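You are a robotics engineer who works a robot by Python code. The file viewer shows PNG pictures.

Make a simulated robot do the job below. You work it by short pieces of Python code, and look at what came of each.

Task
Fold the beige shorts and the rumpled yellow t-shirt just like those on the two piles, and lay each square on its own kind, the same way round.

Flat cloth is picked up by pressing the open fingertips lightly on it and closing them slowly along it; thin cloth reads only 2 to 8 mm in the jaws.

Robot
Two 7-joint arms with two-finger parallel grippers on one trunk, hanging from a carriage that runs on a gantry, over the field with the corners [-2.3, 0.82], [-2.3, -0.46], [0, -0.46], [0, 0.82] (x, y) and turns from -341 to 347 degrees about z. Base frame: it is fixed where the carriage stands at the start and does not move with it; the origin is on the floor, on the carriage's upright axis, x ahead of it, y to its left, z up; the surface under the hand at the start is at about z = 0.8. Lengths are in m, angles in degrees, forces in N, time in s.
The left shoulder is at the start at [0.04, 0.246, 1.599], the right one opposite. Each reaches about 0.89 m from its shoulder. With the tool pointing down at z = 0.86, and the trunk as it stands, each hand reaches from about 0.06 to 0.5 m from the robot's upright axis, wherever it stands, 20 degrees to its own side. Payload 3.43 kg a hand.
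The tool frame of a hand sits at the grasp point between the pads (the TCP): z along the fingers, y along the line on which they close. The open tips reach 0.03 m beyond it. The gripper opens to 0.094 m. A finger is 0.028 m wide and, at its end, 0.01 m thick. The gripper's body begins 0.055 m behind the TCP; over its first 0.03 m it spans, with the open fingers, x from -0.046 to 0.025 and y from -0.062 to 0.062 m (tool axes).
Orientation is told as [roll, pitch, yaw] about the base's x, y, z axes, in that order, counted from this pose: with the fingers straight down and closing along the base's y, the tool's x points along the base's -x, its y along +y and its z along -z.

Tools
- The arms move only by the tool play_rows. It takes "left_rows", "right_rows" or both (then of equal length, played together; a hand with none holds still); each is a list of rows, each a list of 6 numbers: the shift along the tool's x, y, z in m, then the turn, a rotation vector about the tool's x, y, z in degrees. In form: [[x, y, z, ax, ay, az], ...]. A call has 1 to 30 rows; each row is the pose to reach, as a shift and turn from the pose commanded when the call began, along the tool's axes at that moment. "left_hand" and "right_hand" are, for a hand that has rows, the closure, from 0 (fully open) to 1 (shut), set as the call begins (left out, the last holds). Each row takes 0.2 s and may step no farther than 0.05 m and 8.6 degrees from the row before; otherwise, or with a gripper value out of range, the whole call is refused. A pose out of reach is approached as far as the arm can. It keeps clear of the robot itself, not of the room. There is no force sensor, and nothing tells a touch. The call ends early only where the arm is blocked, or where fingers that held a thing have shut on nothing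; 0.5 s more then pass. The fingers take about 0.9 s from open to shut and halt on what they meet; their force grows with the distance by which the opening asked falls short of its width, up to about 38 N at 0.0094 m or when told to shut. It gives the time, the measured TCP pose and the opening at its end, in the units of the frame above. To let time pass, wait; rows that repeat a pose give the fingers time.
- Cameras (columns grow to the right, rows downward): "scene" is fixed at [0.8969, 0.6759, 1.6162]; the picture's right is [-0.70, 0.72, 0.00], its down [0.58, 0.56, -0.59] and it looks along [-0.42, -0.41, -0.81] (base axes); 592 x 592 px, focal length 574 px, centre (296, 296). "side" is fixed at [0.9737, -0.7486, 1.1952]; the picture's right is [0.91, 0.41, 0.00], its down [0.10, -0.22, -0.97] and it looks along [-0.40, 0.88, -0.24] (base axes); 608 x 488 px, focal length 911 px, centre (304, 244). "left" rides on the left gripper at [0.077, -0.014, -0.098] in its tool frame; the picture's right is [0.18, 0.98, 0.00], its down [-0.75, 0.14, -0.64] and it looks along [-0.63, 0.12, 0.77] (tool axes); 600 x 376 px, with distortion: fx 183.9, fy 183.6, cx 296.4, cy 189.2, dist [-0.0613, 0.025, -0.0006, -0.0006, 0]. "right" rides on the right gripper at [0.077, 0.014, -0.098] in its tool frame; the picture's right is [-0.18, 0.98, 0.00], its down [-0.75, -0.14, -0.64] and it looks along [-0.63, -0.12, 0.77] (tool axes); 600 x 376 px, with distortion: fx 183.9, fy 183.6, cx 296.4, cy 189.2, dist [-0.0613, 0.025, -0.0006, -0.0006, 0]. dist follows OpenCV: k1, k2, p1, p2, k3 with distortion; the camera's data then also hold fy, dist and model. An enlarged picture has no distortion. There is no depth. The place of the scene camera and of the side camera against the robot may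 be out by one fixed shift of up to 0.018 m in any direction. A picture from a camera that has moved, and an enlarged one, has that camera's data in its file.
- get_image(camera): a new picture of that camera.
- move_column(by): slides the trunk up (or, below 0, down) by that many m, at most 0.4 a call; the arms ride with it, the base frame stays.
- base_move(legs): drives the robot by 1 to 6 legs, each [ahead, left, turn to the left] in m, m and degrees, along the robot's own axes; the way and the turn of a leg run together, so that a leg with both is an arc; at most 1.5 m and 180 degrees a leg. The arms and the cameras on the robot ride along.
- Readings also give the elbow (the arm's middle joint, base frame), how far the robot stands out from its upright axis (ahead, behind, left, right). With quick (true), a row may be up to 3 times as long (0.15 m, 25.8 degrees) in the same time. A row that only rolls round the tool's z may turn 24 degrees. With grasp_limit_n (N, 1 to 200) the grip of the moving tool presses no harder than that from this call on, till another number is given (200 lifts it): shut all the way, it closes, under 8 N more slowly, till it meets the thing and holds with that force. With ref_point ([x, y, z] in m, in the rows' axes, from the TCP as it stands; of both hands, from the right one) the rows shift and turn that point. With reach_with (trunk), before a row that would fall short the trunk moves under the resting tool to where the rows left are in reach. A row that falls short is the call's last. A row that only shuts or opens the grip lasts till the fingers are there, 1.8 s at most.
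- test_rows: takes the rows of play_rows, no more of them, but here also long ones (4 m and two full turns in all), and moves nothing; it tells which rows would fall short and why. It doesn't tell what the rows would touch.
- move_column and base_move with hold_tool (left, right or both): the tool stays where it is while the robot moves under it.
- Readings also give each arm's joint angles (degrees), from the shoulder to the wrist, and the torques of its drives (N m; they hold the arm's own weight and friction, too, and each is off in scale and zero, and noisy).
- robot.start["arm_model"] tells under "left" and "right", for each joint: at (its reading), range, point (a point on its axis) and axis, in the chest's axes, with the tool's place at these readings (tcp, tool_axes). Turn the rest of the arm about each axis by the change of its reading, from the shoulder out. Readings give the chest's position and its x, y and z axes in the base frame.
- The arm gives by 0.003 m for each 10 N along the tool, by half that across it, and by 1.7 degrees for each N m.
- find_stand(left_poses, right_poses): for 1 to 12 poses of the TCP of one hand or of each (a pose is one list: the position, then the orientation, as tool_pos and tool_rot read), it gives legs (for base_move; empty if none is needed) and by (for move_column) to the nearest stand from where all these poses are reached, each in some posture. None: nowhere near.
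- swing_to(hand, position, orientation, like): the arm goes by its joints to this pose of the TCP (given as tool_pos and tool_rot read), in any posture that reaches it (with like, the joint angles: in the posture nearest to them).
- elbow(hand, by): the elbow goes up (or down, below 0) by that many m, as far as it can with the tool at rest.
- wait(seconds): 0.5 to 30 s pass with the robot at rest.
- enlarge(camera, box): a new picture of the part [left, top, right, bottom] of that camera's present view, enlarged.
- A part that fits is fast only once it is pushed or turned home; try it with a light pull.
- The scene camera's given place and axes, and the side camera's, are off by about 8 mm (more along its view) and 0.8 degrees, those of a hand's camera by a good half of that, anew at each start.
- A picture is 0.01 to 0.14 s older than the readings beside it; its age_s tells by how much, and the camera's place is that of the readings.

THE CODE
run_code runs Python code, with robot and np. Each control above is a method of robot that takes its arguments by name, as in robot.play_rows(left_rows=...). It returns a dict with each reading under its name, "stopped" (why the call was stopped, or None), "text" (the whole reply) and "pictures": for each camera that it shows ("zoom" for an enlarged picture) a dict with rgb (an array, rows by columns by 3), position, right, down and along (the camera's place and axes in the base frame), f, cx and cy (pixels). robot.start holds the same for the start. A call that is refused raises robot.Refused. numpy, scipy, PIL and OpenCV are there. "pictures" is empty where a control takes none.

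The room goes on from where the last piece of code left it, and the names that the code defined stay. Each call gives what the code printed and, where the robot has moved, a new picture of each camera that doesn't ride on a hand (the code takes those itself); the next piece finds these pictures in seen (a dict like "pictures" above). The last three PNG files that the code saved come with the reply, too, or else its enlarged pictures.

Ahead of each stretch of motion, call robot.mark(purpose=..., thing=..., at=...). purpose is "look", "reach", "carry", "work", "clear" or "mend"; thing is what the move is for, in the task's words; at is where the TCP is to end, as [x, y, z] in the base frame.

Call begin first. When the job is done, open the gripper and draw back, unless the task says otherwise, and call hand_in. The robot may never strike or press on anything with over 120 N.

Request:
begin()

```text
The code runs in /workdir/runs/start0.
time_s: 0.0
left_tool_pos: [0.2694, 0.2852, 1.1172]
left_tool_rot: [0.2, -0.1, 0.0]
left_width: 0.094
left_joint angles: [-27.4, -2.9, 7.0, 126.2, 3.4, -98.5, -10.9]
left_joint torques: [1.56, 0.33, 0.34, 6.55, -0.08, 0.0, -0.04]
left_elbow: [-0.089, 0.233, 1.284]
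right_tool_pos: [0.4921, -0.0582, 1.1052]
right_tool_rot: [0.0, 0.0, 0.0]
right_width: 0.094
right_joint angles: [15.5, -6.5, -20.7, 80.0, -3.7, -96.9, 25.4]
right_joint torques: [16.32, -5.53, 0.31, 6.56, 0.19, 0.12, -0.16]
right_elbow: [0.158, -0.197, 1.284]
trunk travel left (down, up): [-0.752, 0.029]
robot x, y, heading: [0.0008, 0.0003, 0.2]
stands out: [0.54, 0.15, 0.35, 0.31]
chest position: [-0.0005, 0.0, 1.5988]
chest axes: [[1.0, 0.0, 0.0], [0.0, 1.0, 0.0], [0.0, 0.0, 1.0]]
at 0 s; pictures: scene, side
```

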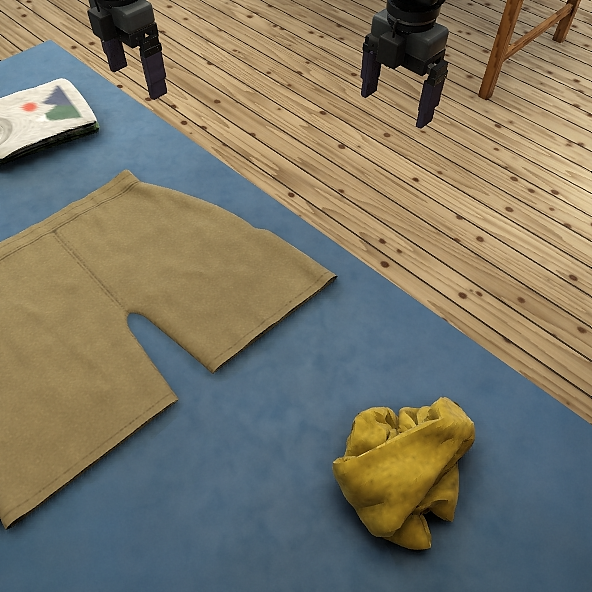

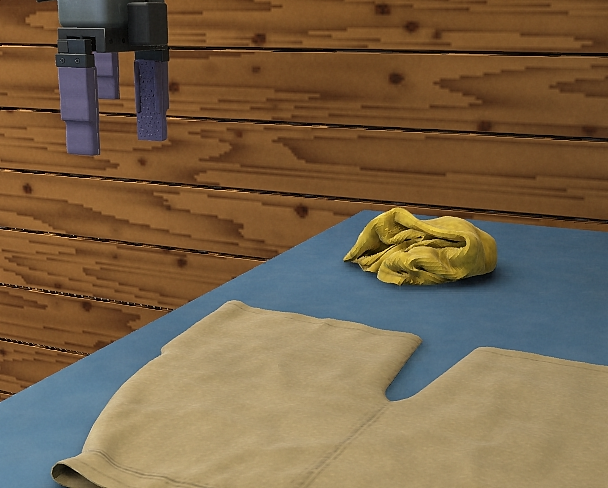

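```python
from PIL import Image
import json
print(robot.start.keys())
print(robot.start['arm_model'])
for k,v in robot.start['pictures'].items():
    print(k,{a:b for a,b in v.items() if a!='rgb'})
P={}
for c in ['left','right']:
    r=robot.get_image(camera=c)
    p=r['pictures'][c]; P[c]=p
    print({a:b for a,b in p.items() if a!='rgb'})
    Image.fromarray(p['rgb']).resize((1200,752),Image.LANCZOS).save(f'{c}.png')
print(r['text'])
```

```text
dict_keys(['stopped', 'text', 'time_s', 'left_tool_pos', 'left_tool_rot', 'left_width', 'left_joint angles', 'left_joint torques', 'left_elbow', 'right_tool_pos', 'right_tool_rot', 'right_width', 'right_joint angles', 'right_joint torques', 'right_elbow', 'trunk travel left (down, up)', 'robot x, y, heading', 'stands out', 'chest position', 'chest axes', 'pictures', 'arm_model'])
{'left': {'at': [-27.42, -2.94, 7.03, 126.18, 3.38, -98.51, -10.94], 'range': [[-66.0, 170.0], [-23.0, 147.0], [-147.0, 147.0], [2.0, 144.0], [-84.0, 84.0], [-115.0, 115.0], [-172.0, 172.0]], 'point': [[0.04, 0.1732, 0.0], [0.04, 0.2462, 0.0], [-0.0067, 0.241, -0.0901], [-0.0883, 0.2326, -0.3148], [0.1937, 0.2701, -0.3033], [0.2696, 0.2847, -0.2915], [0.2697, 0.2849, -0.3465]], 'axis': [[0.0, -1.0, 0.0], [0.8877, 0.0, -0.4605], [0.4599, 0.0513, 0.8865], [0.1322, -0.9912, -0.0112], [-0.1471, -0.0308, 0.9886], [0.1897, -0.9818, -0.0023], [-0.0018, -0.0027, 1.0]], 'slides': [False, False, False, False, False, False, False], 'tcp': [0.2699, 0.2852, -0.4815], 'tool_axes': [[-1.0, 0.0001, -0.0018], [0.0001, 1.0, 0.0027], [0.0018, 0.0027, -1.0]]}, 'right': {'at': [15.54, -6.54, -20.73, 79.98, -3.74, -96.86, 25.37], 'range': [[-66.0, 170.0], [-23.0, 147.0], [-147.0, 147.0], [2.0, 144.0], [-84.0, 84.0], [-115.0, 115.0], [-172.0, 172.0]], 'point': [[0.04, -0.1732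, 0.0], [0.04, -0.2462, 0.0], [0.067, -0.2346, -0.0973], [0.158, -0.1966, -0.3152], [0.4226, -0.0914, -0.3128], [0.4927, -0.0581, -0.3035], [0.4927, -0.0582, -0.3585]], 'axis': [[0.0, -1.0, 0.0], [-0.9635, 0.0, -0.2679], [0.2661, 0.1138, -0.9572], [0.3695, -0.9292, -0.0078], [0.1071, 0.0509, -0.9929], [0.4289, -0.9034, 0.0], [-0.0008, -0.0003, -1.0]], 'slides': [False, False, False, False, False, False, False], 'tcp': [0.4926, -0.0582, -0.4935], 'tool_axes': [[-1.0, -0.0004, 0.0008], [-0.0004, 1.0, -0.0003], [-0.0008, -0.0003, -1.0]]}}
scene {'position': array([0.8969, 0.6759, 1.6162]), 'right': array([-0.6955,  0.7185,  0.    ]), 'down': array([ 0.5815,  0.5628, -0.5874]), 'along': array([-0.4221, -0.4086, -0.8093]), 'f': 573.6, 'cx': 296.0, 'cy': 296.0, 'age_s': 0.095}
right {'position': array([ 0.4152, -0.0438,  1.2041]), 'right': array([ 1.825e-01,  9.832e-01, -5.000e-04]), 'down': array([ 0.7539, -0.1396,  0.642 ]), 'along': array([ 0.6312, -0.1175, -0.7667]), 'f': 183.9, 'cx': 296.4, 'cy': 189.2, 'fy': 183.6, 'dist': array([-0.0613,  0.025 , -0.0006, -0.0006,  0.    ]), 'model': 'radial', 'age_s': 0.023}
left {'position': array([0.1929, 0.2705, 1.2149]), 'right': array([-0.1851,  0.9827,  0.0019]), 'down': array([0.7519, 0.1404, 0.6442]), 'along': array([ 0.6328,  0.1207, -0.7648]), 'f': 183.9, 'cx': 296.4, 'cy': 189.2, 'fy': 183.6, 'dist': array([-0.0613,  0.025 , -0.0006, -0.0006,  0.    ]), 'model': 'radial', 'age_s': 0.052}
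side {'position': array([ 0.9737, -0.7486,  1.1952]), 'right': array([0.9106, 0.4132, 0.    ]), 'down': array([ 0.0994, -0.2191, -0.9706]), 'along': array([-0.4011,  0.8839, -0.2407]), 'f': 910.6, 'cx': 304.0, 'cy': 244.0, 'age_s': 0.102}
{'position': array([0.1929, 0.2705, 1.2149]), 'right': array([-0.1851,  0.9827,  0.0019]), 'down': array([0.7519, 0.1404, 0.6442]), 'along': array([ 0.6328,  0.1207, -0.7648]), 'f': 183.9, 'cx': 296.4, 'cy': 189.2, 'fy': 183.6, 'dist': array([-0.0613,  0.025 , -0.0006, -0.0006,  0.    ]), 'model': 'radial', 'age_s': 0.052}
{'position': array([ 0.4152, -0.0438,  1.2041]), 'right': array([ 1.825e-01,  9.832e-01, -5.000e-04]), 'down': array([ 0.7539, -0.1396,  0.642 ]), 'along': array([ 0.6312, -0.1175, -0.7667]), 'f': 183.9, 'cx': 296.4, 'cy': 189.2, 'fy': 183.6, 'dist': array([-0.0613,  0.025 , -0.0006, -0.0006,  0.    ]), 'model': 'radial', 'age_s': 0.023}
taken
at 0 s; pictures: left.png, right.png
```

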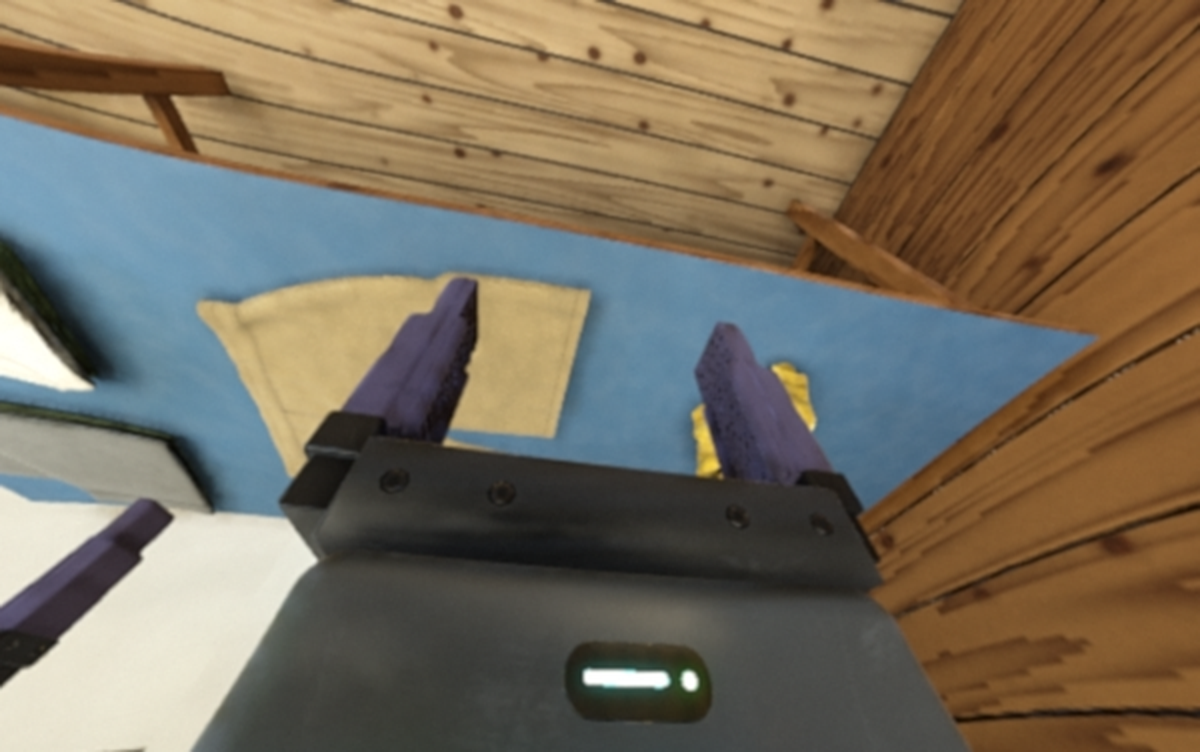

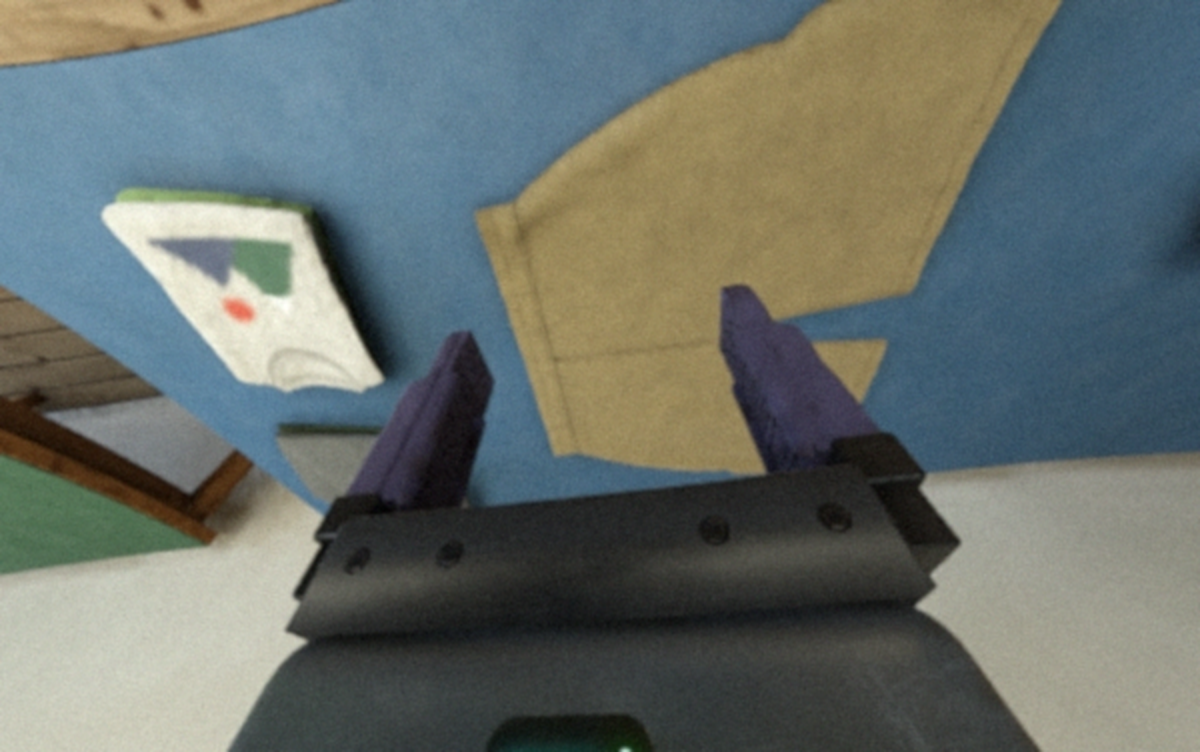

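```python
import cv2
from scipy.spatial.transform import Rotation as Rot
def proj(p,X):
    X=np.asarray(X,float); d=X-p['position']
    x=d@p['right']; y=d@p['down']; z=d@p['along']
    zz=np.where(z>1e-3,z,np.nan)
    x=x/zz;y=y/zz
    if 'dist' in p and p['dist'] is not None:
        k1,k2,p1,p2,k3=p['dist']; r2=x*x+y*y
        s=1+k1*r2+k2*r2*r2+k3*r2**3
        x,y=x*s+2*p1*x*y+p2*(r2+2*x*x), y*s+p1*(r2+2*y*y)+2*p2*x*y
    return np.stack([p['f']*x+p['cx'],p.get('fy',p['f'])*y+p['cy']],-1)
def ray(p,u,v):
    x=(u-p['cx'])/p['f']; y=(v-p['cy'])/p.get('fy',p['f'])
    if 'dist' in p and p['dist'] is not None:
        K=np.array([[p['f'],0,p['cx']],[0,p['fy'],p['cy']],[0,0,1]])
        x,y=cv2.undistortPointsIter(np.array([[[u,v]]],float),K,np.array(p['dist']),None,None,(cv2.TERM_CRITERIA_COUNT,50,1e-9))[0,0]
    d=x*p['right']+y*p['down']+p['along']
    return d/np.linalg.norm(d)
def hit(p,u,v,z=0.8):
    d=ray(p,u,v); return p['position']+d*(z-p['position'][2])/d[2]
def tri(obs):
    A=np.zeros((3,3));b=np.zeros(3)
    for p,u,v in obs:
        d=ray(p,u,v);M=np.eye(3)-np.outer(d,d);A+=M;b+=M@p['position']
    X=np.linalg.solve(A,b)
    return X,[np.round(proj(p,X)-[u,v],1) for p,u,v in obs]
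def ortho(p,xr=(0.0,1.1),yr=(-0.9,1.0),z=0.8,s=700,grid=True,step=0.1):
    # up = +x, left = +y
    H=int((xr[1]-xr[0])*s);W=int((yr[1]-yr[0])*s)
    xs=xr[1]-(np.arange(H)+.5)/s; ys=yr[1]-(np.arange(W)+.5)/s
    X=np.stack([np.repeat(xs[:,None],W,1),np.repeat(ys[None],H,0),np.full((H,W),z)],-1)
    uv=np.nan_to_num(proj(p,X)-0.5,nan=-100).clip(-1e4,1e4).astype(np.float32)
    im=cv2.remap(np.ascontiguousarray(p['rgb']),uv[...,0],uv[...,1],cv2.INTER_CUBIC)
    if grid:
        ov=im.copy()
        for x in np.arange(np.ceil(xr[0]/step-1e-6)*step,xr[1],step):
            r=int((xr[1]-x)*s);cv2.line(ov,(0,r),(W,r),(255,255,255),1);cv2.putText(im,f'{x:.2f}',(2,r-2),0,0.45,(255,60,60),1);cv2.putText(ov,f'{x:.2f}',(2,r-2),0,0.45,(255,60,60),1)
        for y in np.arange(np.ceil(yr[0]/step-1e-6)*step,yr[1],step):
            c=int((yr[1]-y)*s);cv2.line(ov,(c,0),(c,H),(255,255,255),1);cv2.putText(im,f'{y:.2f}',(c+2,12),0,0.45,(255,60,60),1);cv2.putText(ov,f'{y:.2f}',(c+2,12),0,0.45,(255,60,60),1)
        im=cv2.addWeighted(im,0.7,ov,0.3,0)
    return im
def save(im,n): Image.fromarray(im).save(n)
S0=robot.start['pictures']
save(ortho(S0['scene']),'o1.png');save(ortho(P['right']),'o2.png');save(ortho(P['left']),'o3.png')
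```

```text
at 0 s; pictures: o1.png, o2.png, o3.png
```

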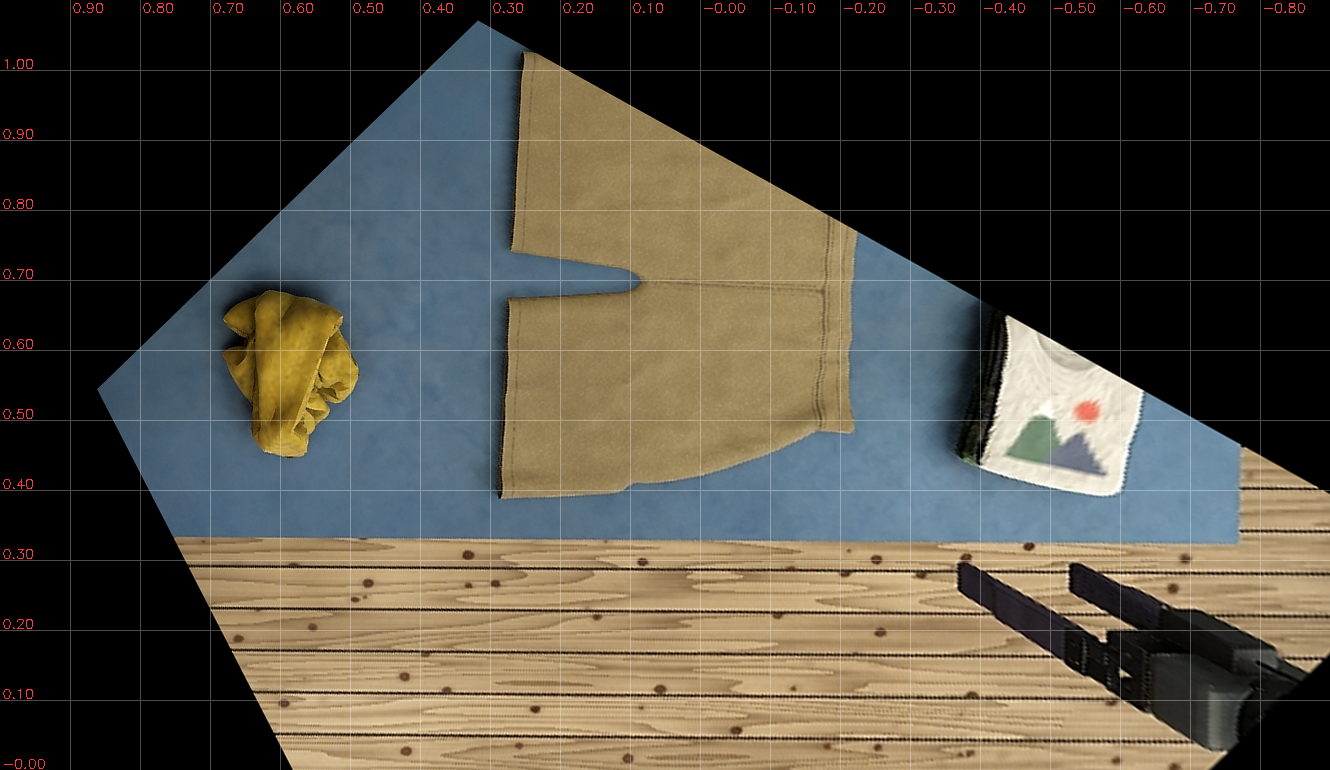

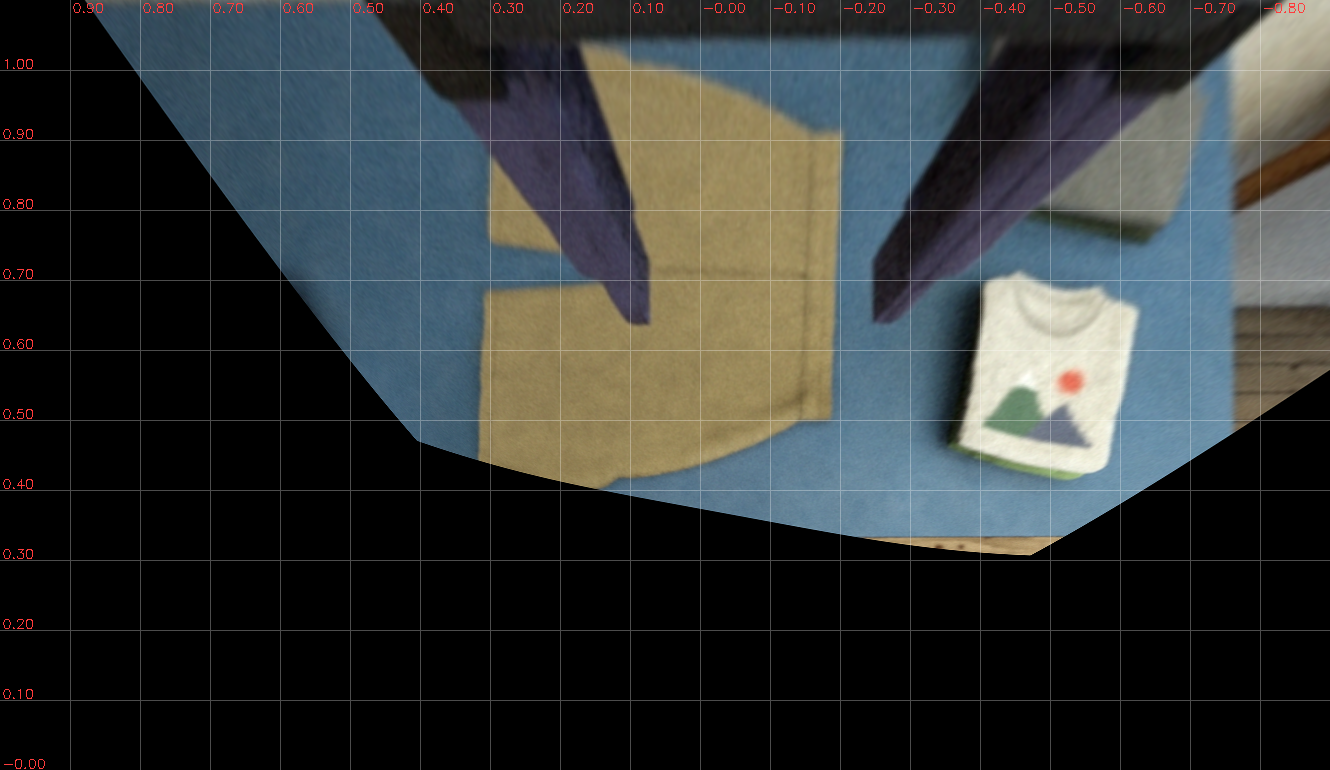

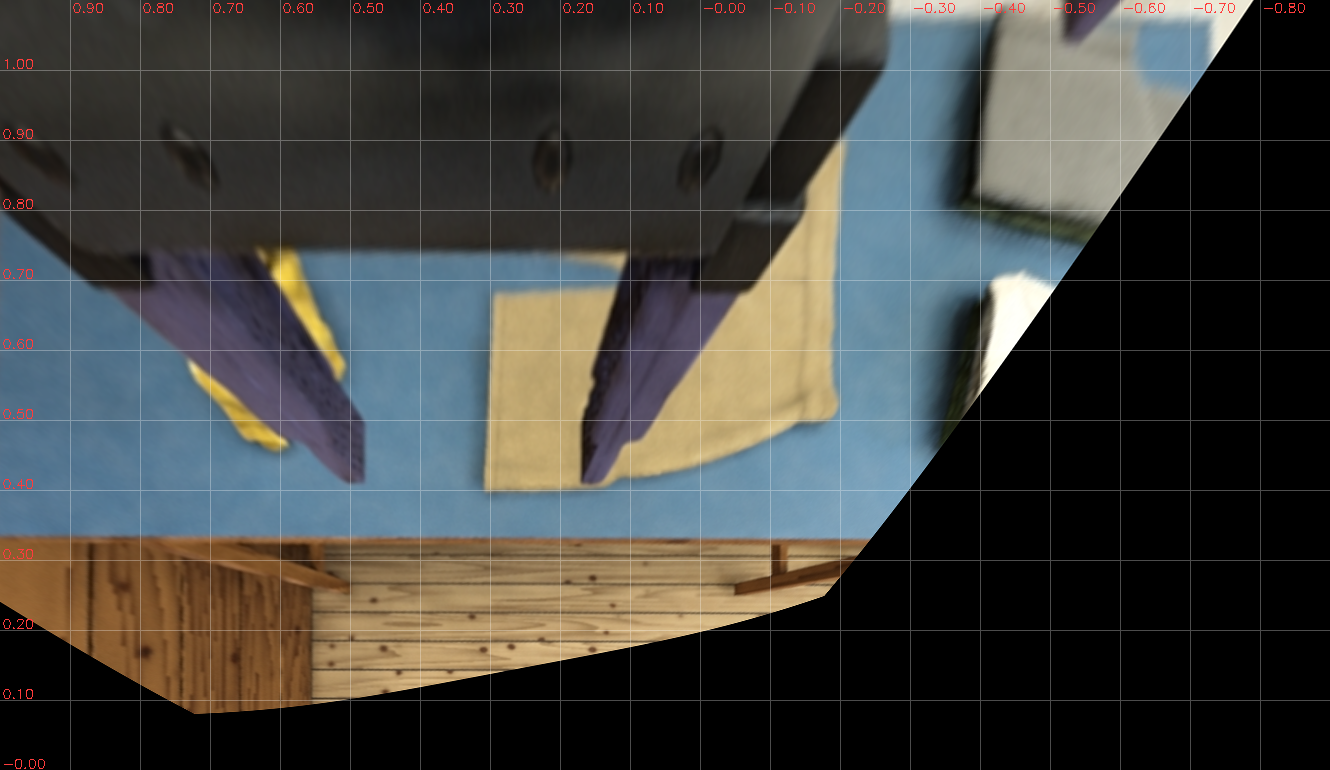

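```python
Z={}
def zoom(cam,box,name=None):
    r=robot.enlarge(camera=cam,box=[int(b) for b in box]);p=r['pictures']['zoom']
    if name: save(p['rgb'],name)
    return p
Z['a']=zoom('right',[30,70,230,270],'z1.png')
Z['b']=zoom('left',[0,170,130,300],'z2.png')
Z['c']=zoom('scene',[0,60,120,180],'z3.png')
print({a:b for a,b in Z['a'].items() if a!='rgb'},Z['a']['rgb'].shape)
```

```text
{'position': array([ 0.4152, -0.0438,  1.2041]), 'right': array([ 1.825e-01,  9.832e-01, -5.000e-04]), 'down': array([ 0.7539, -0.1396,  0.642 ]), 'along': array([ 0.6312, -0.1175, -0.7667]), 'f': 333.3, 'cx': 605.1, 'cy': 224.0, 'age_s': 0.023} (377, 600, 3)
at 0 s; pictures: z1.png, z2.png, z3.png
```

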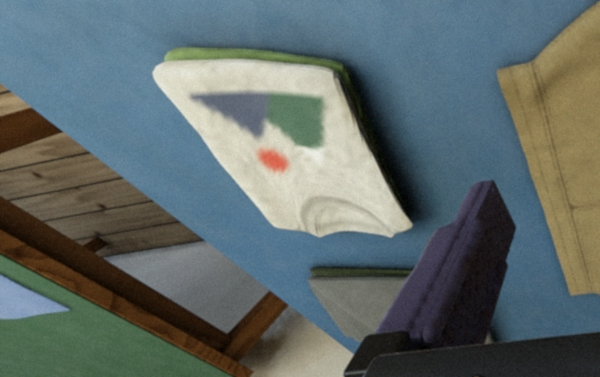

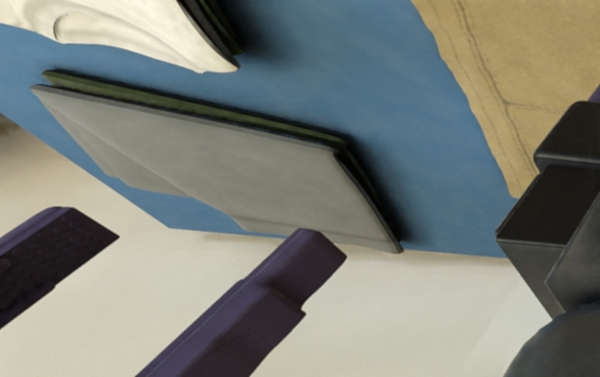

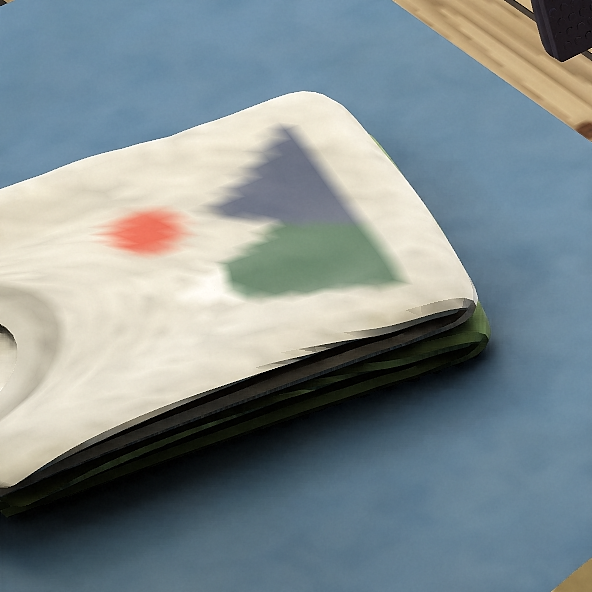

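```python
save(ortho(Z['b'],xr=(0.7,1.2),yr=(-0.85,-0.2),z=0.835,s=1500,step=0.05),'o1.png')
Z['d']=zoom('right',[125,195,225,265],'z1.png')
Z['e']=zoom('left',[0,195,70,265],'z2.png')
```

```text
at 0 s; pictures: o1.png, z1.png, z2.png
```

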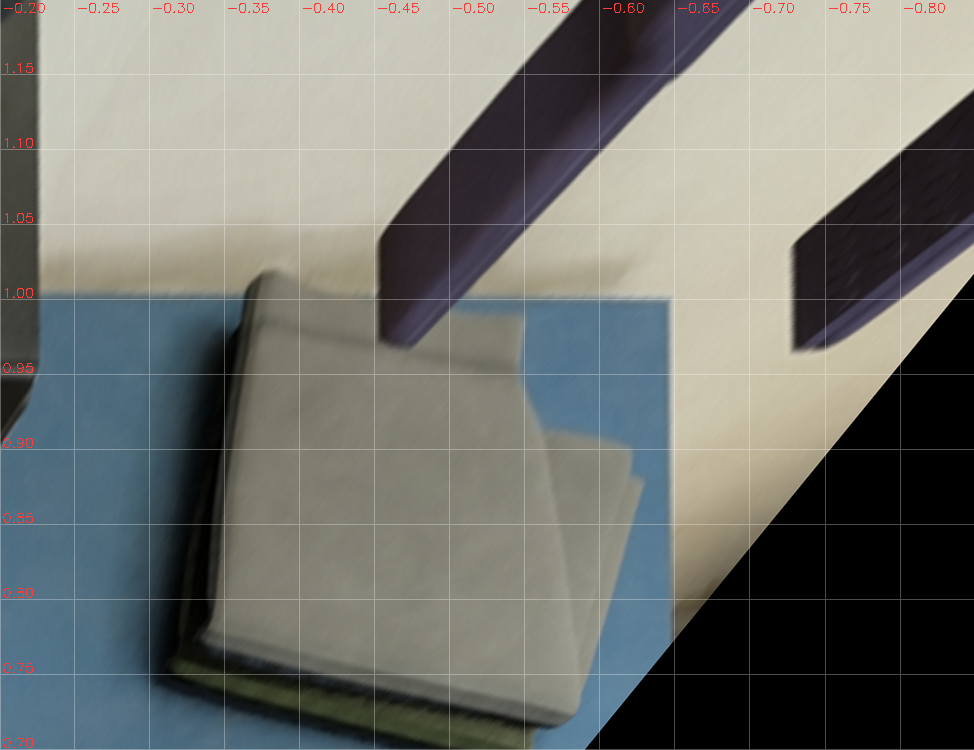

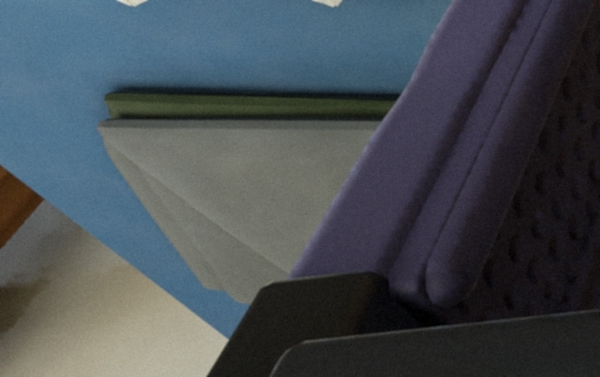

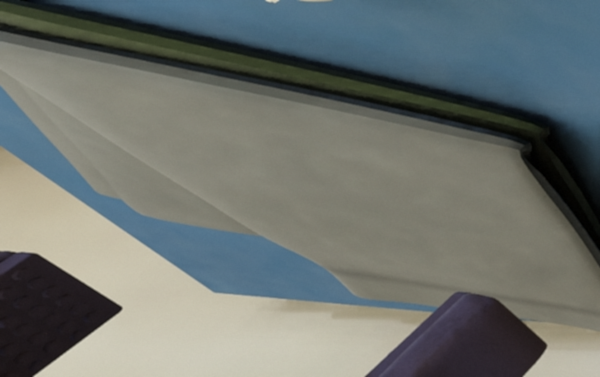

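```python
import time
Z['f']=zoom('scene',[320,380,490,560],'z1.png')
Z['g']=zoom('side',[330,185,510,305],'z2.png')
Z['h']=zoom('scene',[0,105,105,175],'z3.png')
# triangulate shorts corners
sc,sd=S0['scene'],S0['side']
print('near leg outer hem',tri([(sc,337,276),(sd,233,300),(P['left'],591/2,290/2)]))
print('near leg inner hem',tri([(sc,214,372),(sd,422,337),(P['left'],556/2,437/2),(P['right'],914/2,291/2)]))
print('far leg inner hem',tri([(sc,178,400),(sd,478,347),(P['right'],887/2,340/2)]))
print('waist near',tri([(sc,128,169),(P['left'],199/2,302/2),(P['right'],475/2,212/2)]))
print('hand only', tri([(P['left'],556/2,437/2),(P['right'],914/2,291/2)]),tri([(P['left'],199/2,302/2),(P['right'],475/2,212/2)]))
```

```text
near leg outer hem (array([0.39265227, 0.29989863, 0.81751069]), [array([ 4.6, -0.2]), array([1.2, 1.6]), array([-2.8,  1.3])])
near leg inner hem (array([0.66893848, 0.29033444, 0.81320649]), [array([6.8, 1.5]), array([ 4. , -2.3]), array([-2.4,  1.3]), array([-2.5, -1.2])])
far leg inner hem (array([0.74063613, 0.28055547, 0.81440412]), [array([ 3.2, -0.8]), array([ 3.2, -2.4]), array([-2.4, -0. ])])
waist near (array([ 0.49460867, -0.17934163,  0.82088939]), [array([2.9, 4.6]), array([-5.2,  1.6]), array([-0.7, -0.8])])
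hand only (array([0.67381688, 0.29951945, 0.80669761]), [array([0.3, 1. ]), array([-1. , -1.2])]) (array([ 0.50030088, -0.18444816,  0.80318163]), [array([-0.1, -0.1]), array([0.1, 0.1])])
at 0 s; pictures: z1.png, z2.png, z3.png
```

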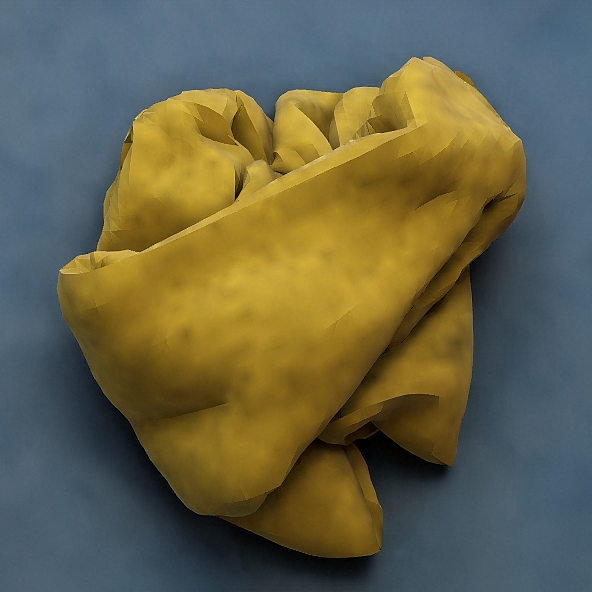

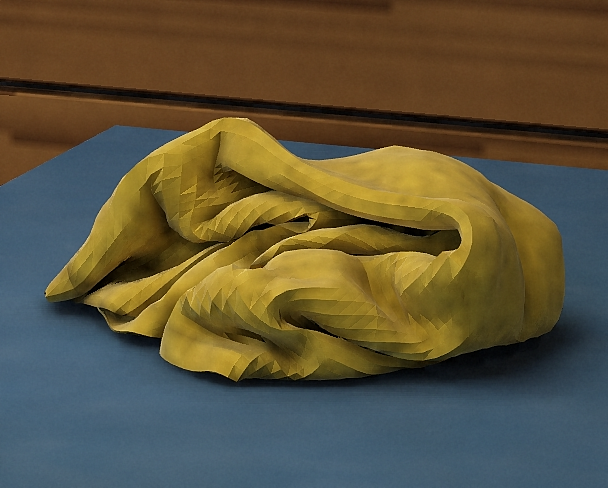

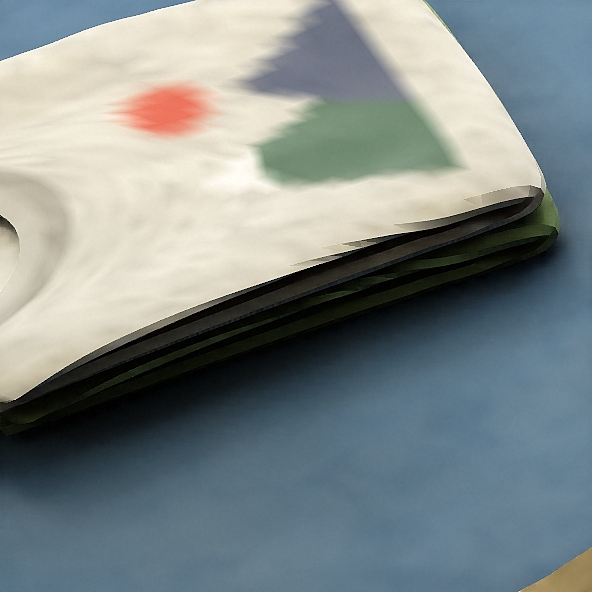

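```python
from scipy.optimize import least_squares
from scipy.spatial.transform import Slerp
from scipy.interpolate import PchipInterpolator, CubicSpline
np.set_printoptions(precision=4,suppress=True,linewidth=160)
AM=robot.start['arm_model']
R0=np.diag([-1.,1,-1])
def rpy2R(r): return Rot.from_euler('xyz',r,degrees=True).as_matrix()@R0
def R2rpy(R): return Rot.from_matrix(R@R0.T).as_euler('xyz',degrees=True)
def Rz(a): return Rot.from_euler('z',a,degrees=True).as_matrix()
def ori(yaw,tilt=0,az=0):
    # yaw of the hand; then fingers lean by tilt toward azimuth az
    a=np.radians(az); ax=np.array([np.sin(a),-np.cos(a),0])
    return Rot.from_rotvec(ax*np.radians(tilt)).as_matrix()@Rz(yaw)@R0
def _rod(a,t):
    K=np.array([[0,-a[2],a[1]],[a[2],0,-a[0]],[-a[1],a[0],0]]);return np.eye(3)+np.sin(t)*K+(1-np.cos(t))*K@K
MM={h:dict(at=np.array(AM[h]['at']),pt=np.array(AM[h]['point']),ax=np.array(AM[h]['axis'])/np.linalg.norm(AM[h]['axis'],axis=1)[:,None],tcp=np.array(AM[h]['tcp']),T=np.array(AM[h]['tool_axes']).T,rg=np.array(AM[h]['range'])) for h in AM}
def fk(h,q):
    m=MM[h];R=np.eye(3);t=np.zeros(3);pts=[];axs=[]
    for i in range(7):
        pts.append(R@m['pt'][i]+t);axs.append(R@m['ax'][i])
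        Ri=_rod(m['ax'][i],np.radians(q[i]-m['at'][i]));t=t+R@(m['pt'][i]-Ri@m['pt'][i]);R=R@Ri
    return R@m['tcp']+t,R@m['T'],np.array(pts),np.array(axs)
def ik(h,p,R,stand,q0=None,margin=3):
    # stand: x,y,heading,chest z
    C=Rz(stand[2]);o=np.array([stand[0],stand[1],stand[3]])
    pl=C.T@(np.array(p)-o);Rl=C.T@R;m=MM[h]
    lo=m['rg'][:,0]+margin;hi=m['rg'][:,1]-margin
    q0=np.clip(m['at'] if q0 is None else np.array(q0,float),lo+.1,hi-.1)
    def f(q):
        a,B,_,_=fk(h,q);return np.r_[(a-pl)*100,Rot.from_matrix(B@Rl.T).as_rotvec()*30,(q-q0)*0.0005]
    def J(q):
        a,B,pts,axs=fk(h,q);k=np.pi/180
        return np.vstack([np.cross(axs,a-pts).T*100*k,axs.T*30*k,np.eye(7)*0.0005])
    s=least_squares(f,q0,J,bounds=(lo,hi),max_nfev=60)
    e=f(s.x);return s.x,np.linalg.norm(e[:3])/100,np.degrees(np.linalg.norm(e[3:6])/30),(fk(h,s.x)[2]@C.T+o)
def chk(h,poses,stand,q0=None,v=True):
    q=q0;worst=0
    for p,R in poses:
        q,ep,er,pts=ik(h,p,R,stand,q);worst=max(worst,ep+er*0.003)
        if v: print(h,np.round(p,3),'q',np.round(q).astype(int),'err %.3f %.1f'%(ep,er),'elbow',np.round(pts[3],2))
    return worst
for st in [(0,0.05,-10,1.25),(0,0.05,-10,1.32)]:
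  for yl,yr in [(-90,90),(90,-90)]:
    print(st,yl,yr)
    chk('left',[((0.41,0.28,0.83),ori(yl)),((0.15,0.28,0.90),ori(yl)),((0.28,0.28,1.0),ori(yl)),((0.43,0.28,1.1),ori(yl,15)),((0.74,0.27,0.84),ori(yl))],st)
    chk('right',[((0.51,-0.165,0.83),ori(yr)),((0.25,-0.165,0.88),ori(yr)),((0.43,-0.17,1.02),ori(yr,15)),((0.62,-0.17,0.84),ori(yr))],st)
Z['i']=zoom('scene',[90,155,170,235],'z1.png')
Z['j']=zoom('side',[30,420,150,488],'z2.png')
Z['k']=zoom('right',[220,80,320,180],'z3.png')
```

```text
(0, 0.05, -10, 1.25) -90 90
left [0.41 0.28 0.83] q [  -8   -1    9  121    0 -112  -89] err 0.001 0.3 elbow [0.06 0.29 0.91]
left [0.15 0.28 0.9 ] q [ -42  -20   16  141  -39 -104  -67] err 0.105 7.5 elbow [-0.13  0.21  0.99]
left [0.28 0.28 1.  ] q [ -22   -3    8  141    0 -112  -88] err 0.131 6.4 elbow [-0.02  0.29  0.93]
left [0.43 0.28 1.1 ] q [   1    0    9  141    0 -112  -89] err 0.091 15.5 elbow [0.12 0.29 0.91]
left [0.74 0.27 0.84] q [ 57   7   5  28   0 -85 -89] err 0.000 0.0 elbow [0.38 0.28 1.09]
right [ 0.51  -0.165  0.83 ] q [  24  -13    4   79  -46 -109  -54] err 0.000 0.0 elbow [ 0.17 -0.16  0.96]
right [ 0.25  -0.165  0.88 ] q [ -22    7  -16  138    0 -112  -82] err 0.017 3.7 elbow [-0.1  -0.21  0.92]
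right [ 0.43 -0.17  1.02] q [  11   -2  -14  125    0 -112  -85] err 0.038 8.5 elbow [ 0.09 -0.2   0.92]
right [ 0.62 -0.17  0.84] q [ 44  -9  -9  50   0 -95 -87] err 0.000 0.0 elbow [ 0.26 -0.19  1.03]
(0, 0.05, -10, 1.25) 90 -90
left [0.41 0.28 0.83] q [  -8   -1    9  121    0 -112   91] err 0.001 0.3 elbow [0.06 0.29 0.91]
left [0.15 0.28 0.9 ] q [ -42  -20   16  141  -39 -104  113] err 0.106 7.5 elbow [-0.13  0.21  0.99]
left [0.28 0.28 1.  ] q [ -22   -3    8  141    0 -112   92] err 0.131 6.4 elbow [-0.02  0.29  0.93]
left [0.43 0.28 1.1 ] q [   1    0    9  141    0 -112   91] err 0.091 15.5 elbow [0.12 0.29 0.91]
left [0.74 0.27 0.84] q [ 56   7   5  29   0 -85  91] err 0.000 0.0 elbow [0.38 0.28 1.09]
right [ 0.51  -0.165  0.83 ] q [  24   -2  -23   82   28 -107   75] err 0.000 0.0 elbow [ 0.16 -0.21  0.95]
right [ 0.25  -0.165  0.88 ] q [ -22    7  -16  138    0 -112   98] err 0.017 3.7 elbow [-0.1  -0.21  0.93]
right [ 0.43 -0.17  1.02] q [  11   -2  -15  125    0 -112   95] err 0.038 8.5 elbow [ 0.09 -0.2   0.92]
right [ 0.62 -0.17  0.84] q [ 44  -9  -9  50   0 -95  93] err 0.000 0.0 elbow [ 0.26 -0.19  1.03]
(0, 0.05, -10, 1.32) -90 90
left [0.41 0.28 0.83] q [  -8   -8   18  111  -24 -102  -75] err 0.000 0.0 elbow [0.06 0.25 0.98]
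left [0.15 0.28 0.9 ] q [-47 -20  27 141 -81 -84 -31] err 0.046 2.2 elbow [-0.15  0.22  1.08]
left [0.28 0.28 1.  ] q [ -26   -4    8  141    0 -112  -88] err 0.072 2.5 elbow [-0.04  0.29  1.  ]
left [0.43 0.28 1.1 ] q [  -4    0    9  141    0 -112  -89] err 0.051 9.9 elbow [0.09 0.29 0.98]
left [0.74 0.27 0.84] q [ 61   8   4  10   0 -70 -89] err 0.012 1.4 elbow [0.39 0.28 1.18]
right [ 0.51  -0.165  0.83 ] q [ 26  -5  -2  66 -56 -95 -40] err 0.000 0.0 elbow [ 0.18 -0.2   1.03]
right [ 0.25  -0.165  0.88 ] q [ -21  -20    7  128  -52 -110  -64] err 0.000 0.0 elbow [-0.07 -0.07  1.01]
right [ 0.43 -0.17  1.02] q [   8   -1  -15  121    0 -112  -85] err 0.009 2.1 elbow [ 0.08 -0.2   0.99]
right [ 0.62 -0.17  0.84] q [ 47  -9  -9  34  -1 -81 -87] err 0.000 0.0 elbow [ 0.27 -0.19  1.12]
(0, 0.05, -10, 1.32) 90 -90
left [0.41 0.28 0.83] q [  -9    9   -5  110   37 -103   70] err 0.000 0.0 elbow [0.07 0.34 0.98]
left [0.15 0.28 0.9 ] q [-39  37 -38 141  81 -90  70] err 0.043 1.7 elbow [-0.04  0.5   1.09]
left [0.28 0.28 1.  ] q [ -26   -4    8  141    0 -112   92] err 0.072 2.5 elbow [-0.04  0.29  1.  ]
left [0.43 0.28 1.1 ] q [  -4    0    9  141    0 -112   91] err 0.051 9.9 elbow [0.09 0.29 0.98]
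left [0.74 0.27 0.84] q [ 61   8   4  10   0 -70  91] err 0.012 1.3 elbow [0.39 0.28 1.18]
right [ 0.51  -0.165  0.83 ] q [ 22  -5 -19  72  31 -96  69] err 0.000 0.0 elbow [ 0.16 -0.19  1.02]
right [ 0.25  -0.165  0.88 ] q [ -10   25  -39  128   43 -109   83] err 0.000 0.0 elbow [-0.05 -0.32  1.01]
right [ 0.43 -0.17  1.02] q [   8   -1  -15  121    0 -112   95] err 0.009 2.1 elbow [ 0.08 -0.2   0.99]
right [ 0.62 -0.17  0.84] q [ 47  -9  -9  34  -1 -81  93] err 0.000 0.0 elbow [ 0.27 -0.19  1.12]
at 0 s; pictures: z1.png, z2.png, z3.png
```

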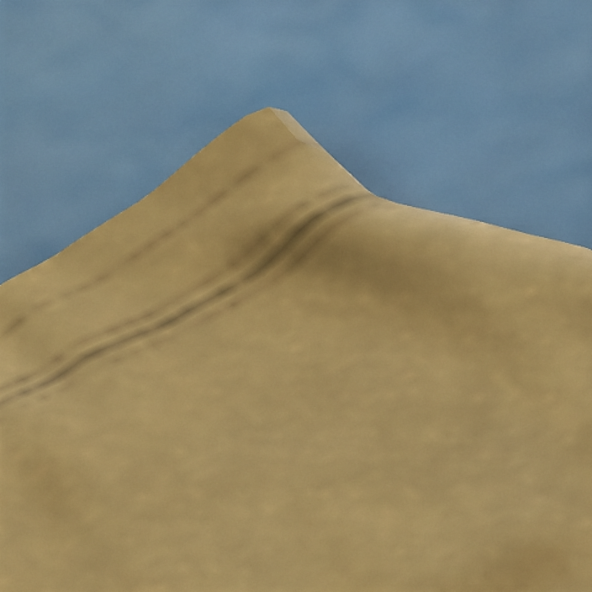

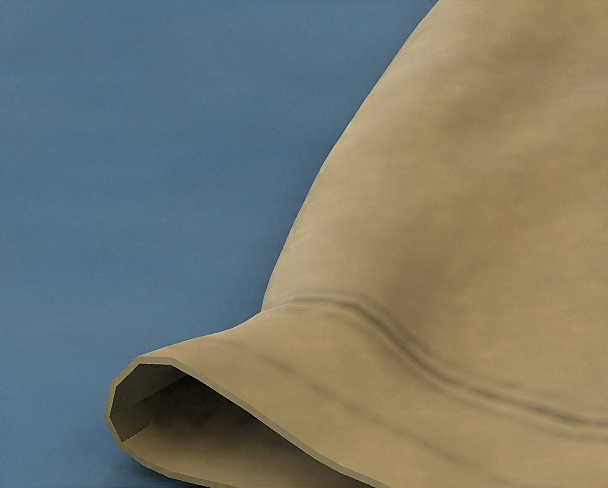

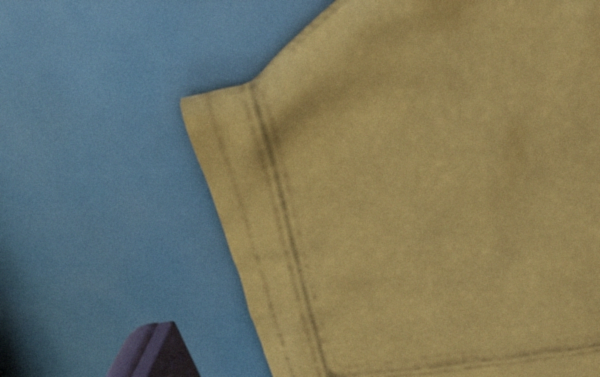

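```python
Z['l']=zoom('left',[260,125,320,185],'z1.png')
save(np.vstack([ortho(Z['k'],xr=(0.45,0.6),yr=(-0.25,0.0),z=0.806,s=3000,step=0.02),ortho(Z['l'],xr=(0.35,0.5),yr=(0.15,0.4),z=0.804,s=3000,step=0.02)]),'o1.png')
for cz in [1.36,1.40,1.44]:
    st=(0,0,0,cz);print(st)
    chk('left',[((0.43,0.28,0.83),ori(-90)),((0.17,0.28,0.90),ori(-90)),((0.28,0.28,0.99),ori(-90)),((0.42,0.28,1.1),ori(-90)),((0.60,0.28,0.92),ori(-90)),((0.69,0.27,0.84),ori(-90))],st)
    chk('right',[((0.52,-0.165,0.83),ori(-90)),((0.27,-0.165,0.88),ori(-90)),((0.43,-0.17,1.0),ori(-90)),((0.60,-0.17,0.84),ori(-90))],st)
```

```text
(0, 0, 0, 1.36)
left [0.43 0.28 0.83] q [  2  -3  14  93 -33 -95 -71] err 0.000 0.0 elbow [0.08 0.24 1.02]
left [0.17 0.28 0.9 ] q [-44 -20  19 139 -19 -92 -98] err 0.000 0.0 elbow [-0.16  0.14  1.11]
left [0.28 0.28 0.99] q [ -25   -3    7  140    0 -112  -98] err 0.015 3.3 elbow [-0.07  0.23  1.04]
left [0.42 0.28 1.1 ] q [   0    0    5  127    0 -112  -95] err 0.068 15.4 elbow [0.07 0.25 1.02]
left [0.6  0.28 0.92] q [ 31   2   3  68   0 -99 -94] err 0.000 0.0 elbow [0.24 0.26 1.08]
left [0.69 0.27 0.84] q [ 58   2   1  10   0 -66 -92] err 0.020 2.1 elbow [0.34 0.26 1.2 ]
right [ 0.52  -0.165  0.83 ] q [ 18  -4 -14  72  35 -90  70] err 0.000 0.0 elbow [ 0.17 -0.21  1.05]
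right [ 0.27  -0.165  0.88 ] q [ -16   21  -36  124   39 -101   91] err 0.000 0.0 elbow [-0.02 -0.35  1.04]
right [ 0.43 -0.17  1.  ] q [   3   -1  -11  115    0 -112  101] err 0.026 5.7 elbow [ 0.09 -0.24  1.02]
right [ 0.6  -0.17  0.84] q [ 32  -4  -7  53  -1 -85  99] err 0.000 0.0 elbow [ 0.25 -0.22  1.09]
(0, 0, 0, 1.4)
left [0.43 0.28 0.83] q [  2   2  10  86 -35 -88 -65] err 0.000 0.0 elbow [0.08 0.26 1.06]
left [0.17 0.28 0.9 ] q [-41 -20  24 132 -37 -87 -84] err 0.000 0.0 elbow [-0.15  0.14  1.14]
left [0.28 0.28 0.99] q [ -20  -15   17  135  -21 -112  -92] err 0.000 0.0 elbow [-0.05  0.17  1.08]
left [0.42 0.28 1.1 ] q [   0    0    5  124    0 -112  -95] err 0.051 11.6 elbow [0.07 0.25 1.06]
left [0.6  0.28 0.92] q [ 30   2   3  62   0 -93 -94] err 0.000 0.0 elbow [0.24 0.26 1.12]
left [0.69 0.27 0.84] q [ 55   2   1  10   0 -61 -92] err 0.036 3.6 elbow [0.33 0.26 1.23]
right [ 0.52  -0.165  0.83 ] q [ 19  -8  -9  64  33 -83  69] err 0.000 0.0 elbow [ 0.18 -0.2   1.09]
right [ 0.27  -0.165  0.88 ] q [-18  16 -32 117  41 -95  85] err 0.000 0.0 elbow [-0.04 -0.32  1.08]
right [ 0.43 -0.17  1.  ] q [   3   -1  -11  111    0 -112  101] err 0.009 1.9 elbow [ 0.09 -0.24  1.06]
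right [ 0.6  -0.17  0.84] q [ 35  -4  -7  42  -1 -77  99] err 0.000 0.0 elbow [ 0.26 -0.22  1.14]
(0, 0, 0, 1.44)
left [0.43 0.28 0.83] q [  3   6   5  78 -34 -80 -62] err 0.000 0.0 elbow [0.09 0.28 1.11]
left [0.17 0.28 0.9 ] q [-41  -9  20 124 -46 -81 -66] err 0.000 0.0 elbow [-0.16  0.2   1.17]
left [0.28 0.28 0.99] q [ -19  -20   24  129  -36 -106  -85] err 0.000 0.0 elbow [-0.04  0.14  1.13]
left [0.42 0.28 1.1 ] q [   0    0    5  120    0 -112  -95] err 0.035 7.8 elbow [0.07 0.25 1.1 ]
left [0.6  0.28 0.92] q [ 31   2   3  55   1 -86 -94] err 0.000 0.0 elbow [0.24 0.26 1.17]
left [0.69 0.27 0.84] q [ 52   2   1  10   0 -57 -92] err 0.053 5.0 elbow [0.33 0.26 1.25]
right [ 0.52  -0.165  0.83 ] q [ 20 -10  -4  55  29 -74  70] err 0.000 0.0 elbow [ 0.19 -0.19  1.14]
right [ 0.27  -0.165  0.88 ] q [-21   9 -27 110  40 -87  78] err 0.000 0.0 elbow [-0.05 -0.29  1.12]
right [ 0.43 -0.17  1.  ] q [   7    9  -26  105   34 -111   82] err 0.000 0.0 elbow [ 0.11 -0.29  1.11]
right [ 0.6  -0.17  0.84] q [ 42  -6  -3  23   6 -65  91] err 0.000 0.0 elbow [ 0.29 -0.21  1.21]
at 0 s; pictures: z1.png, o1.png
```

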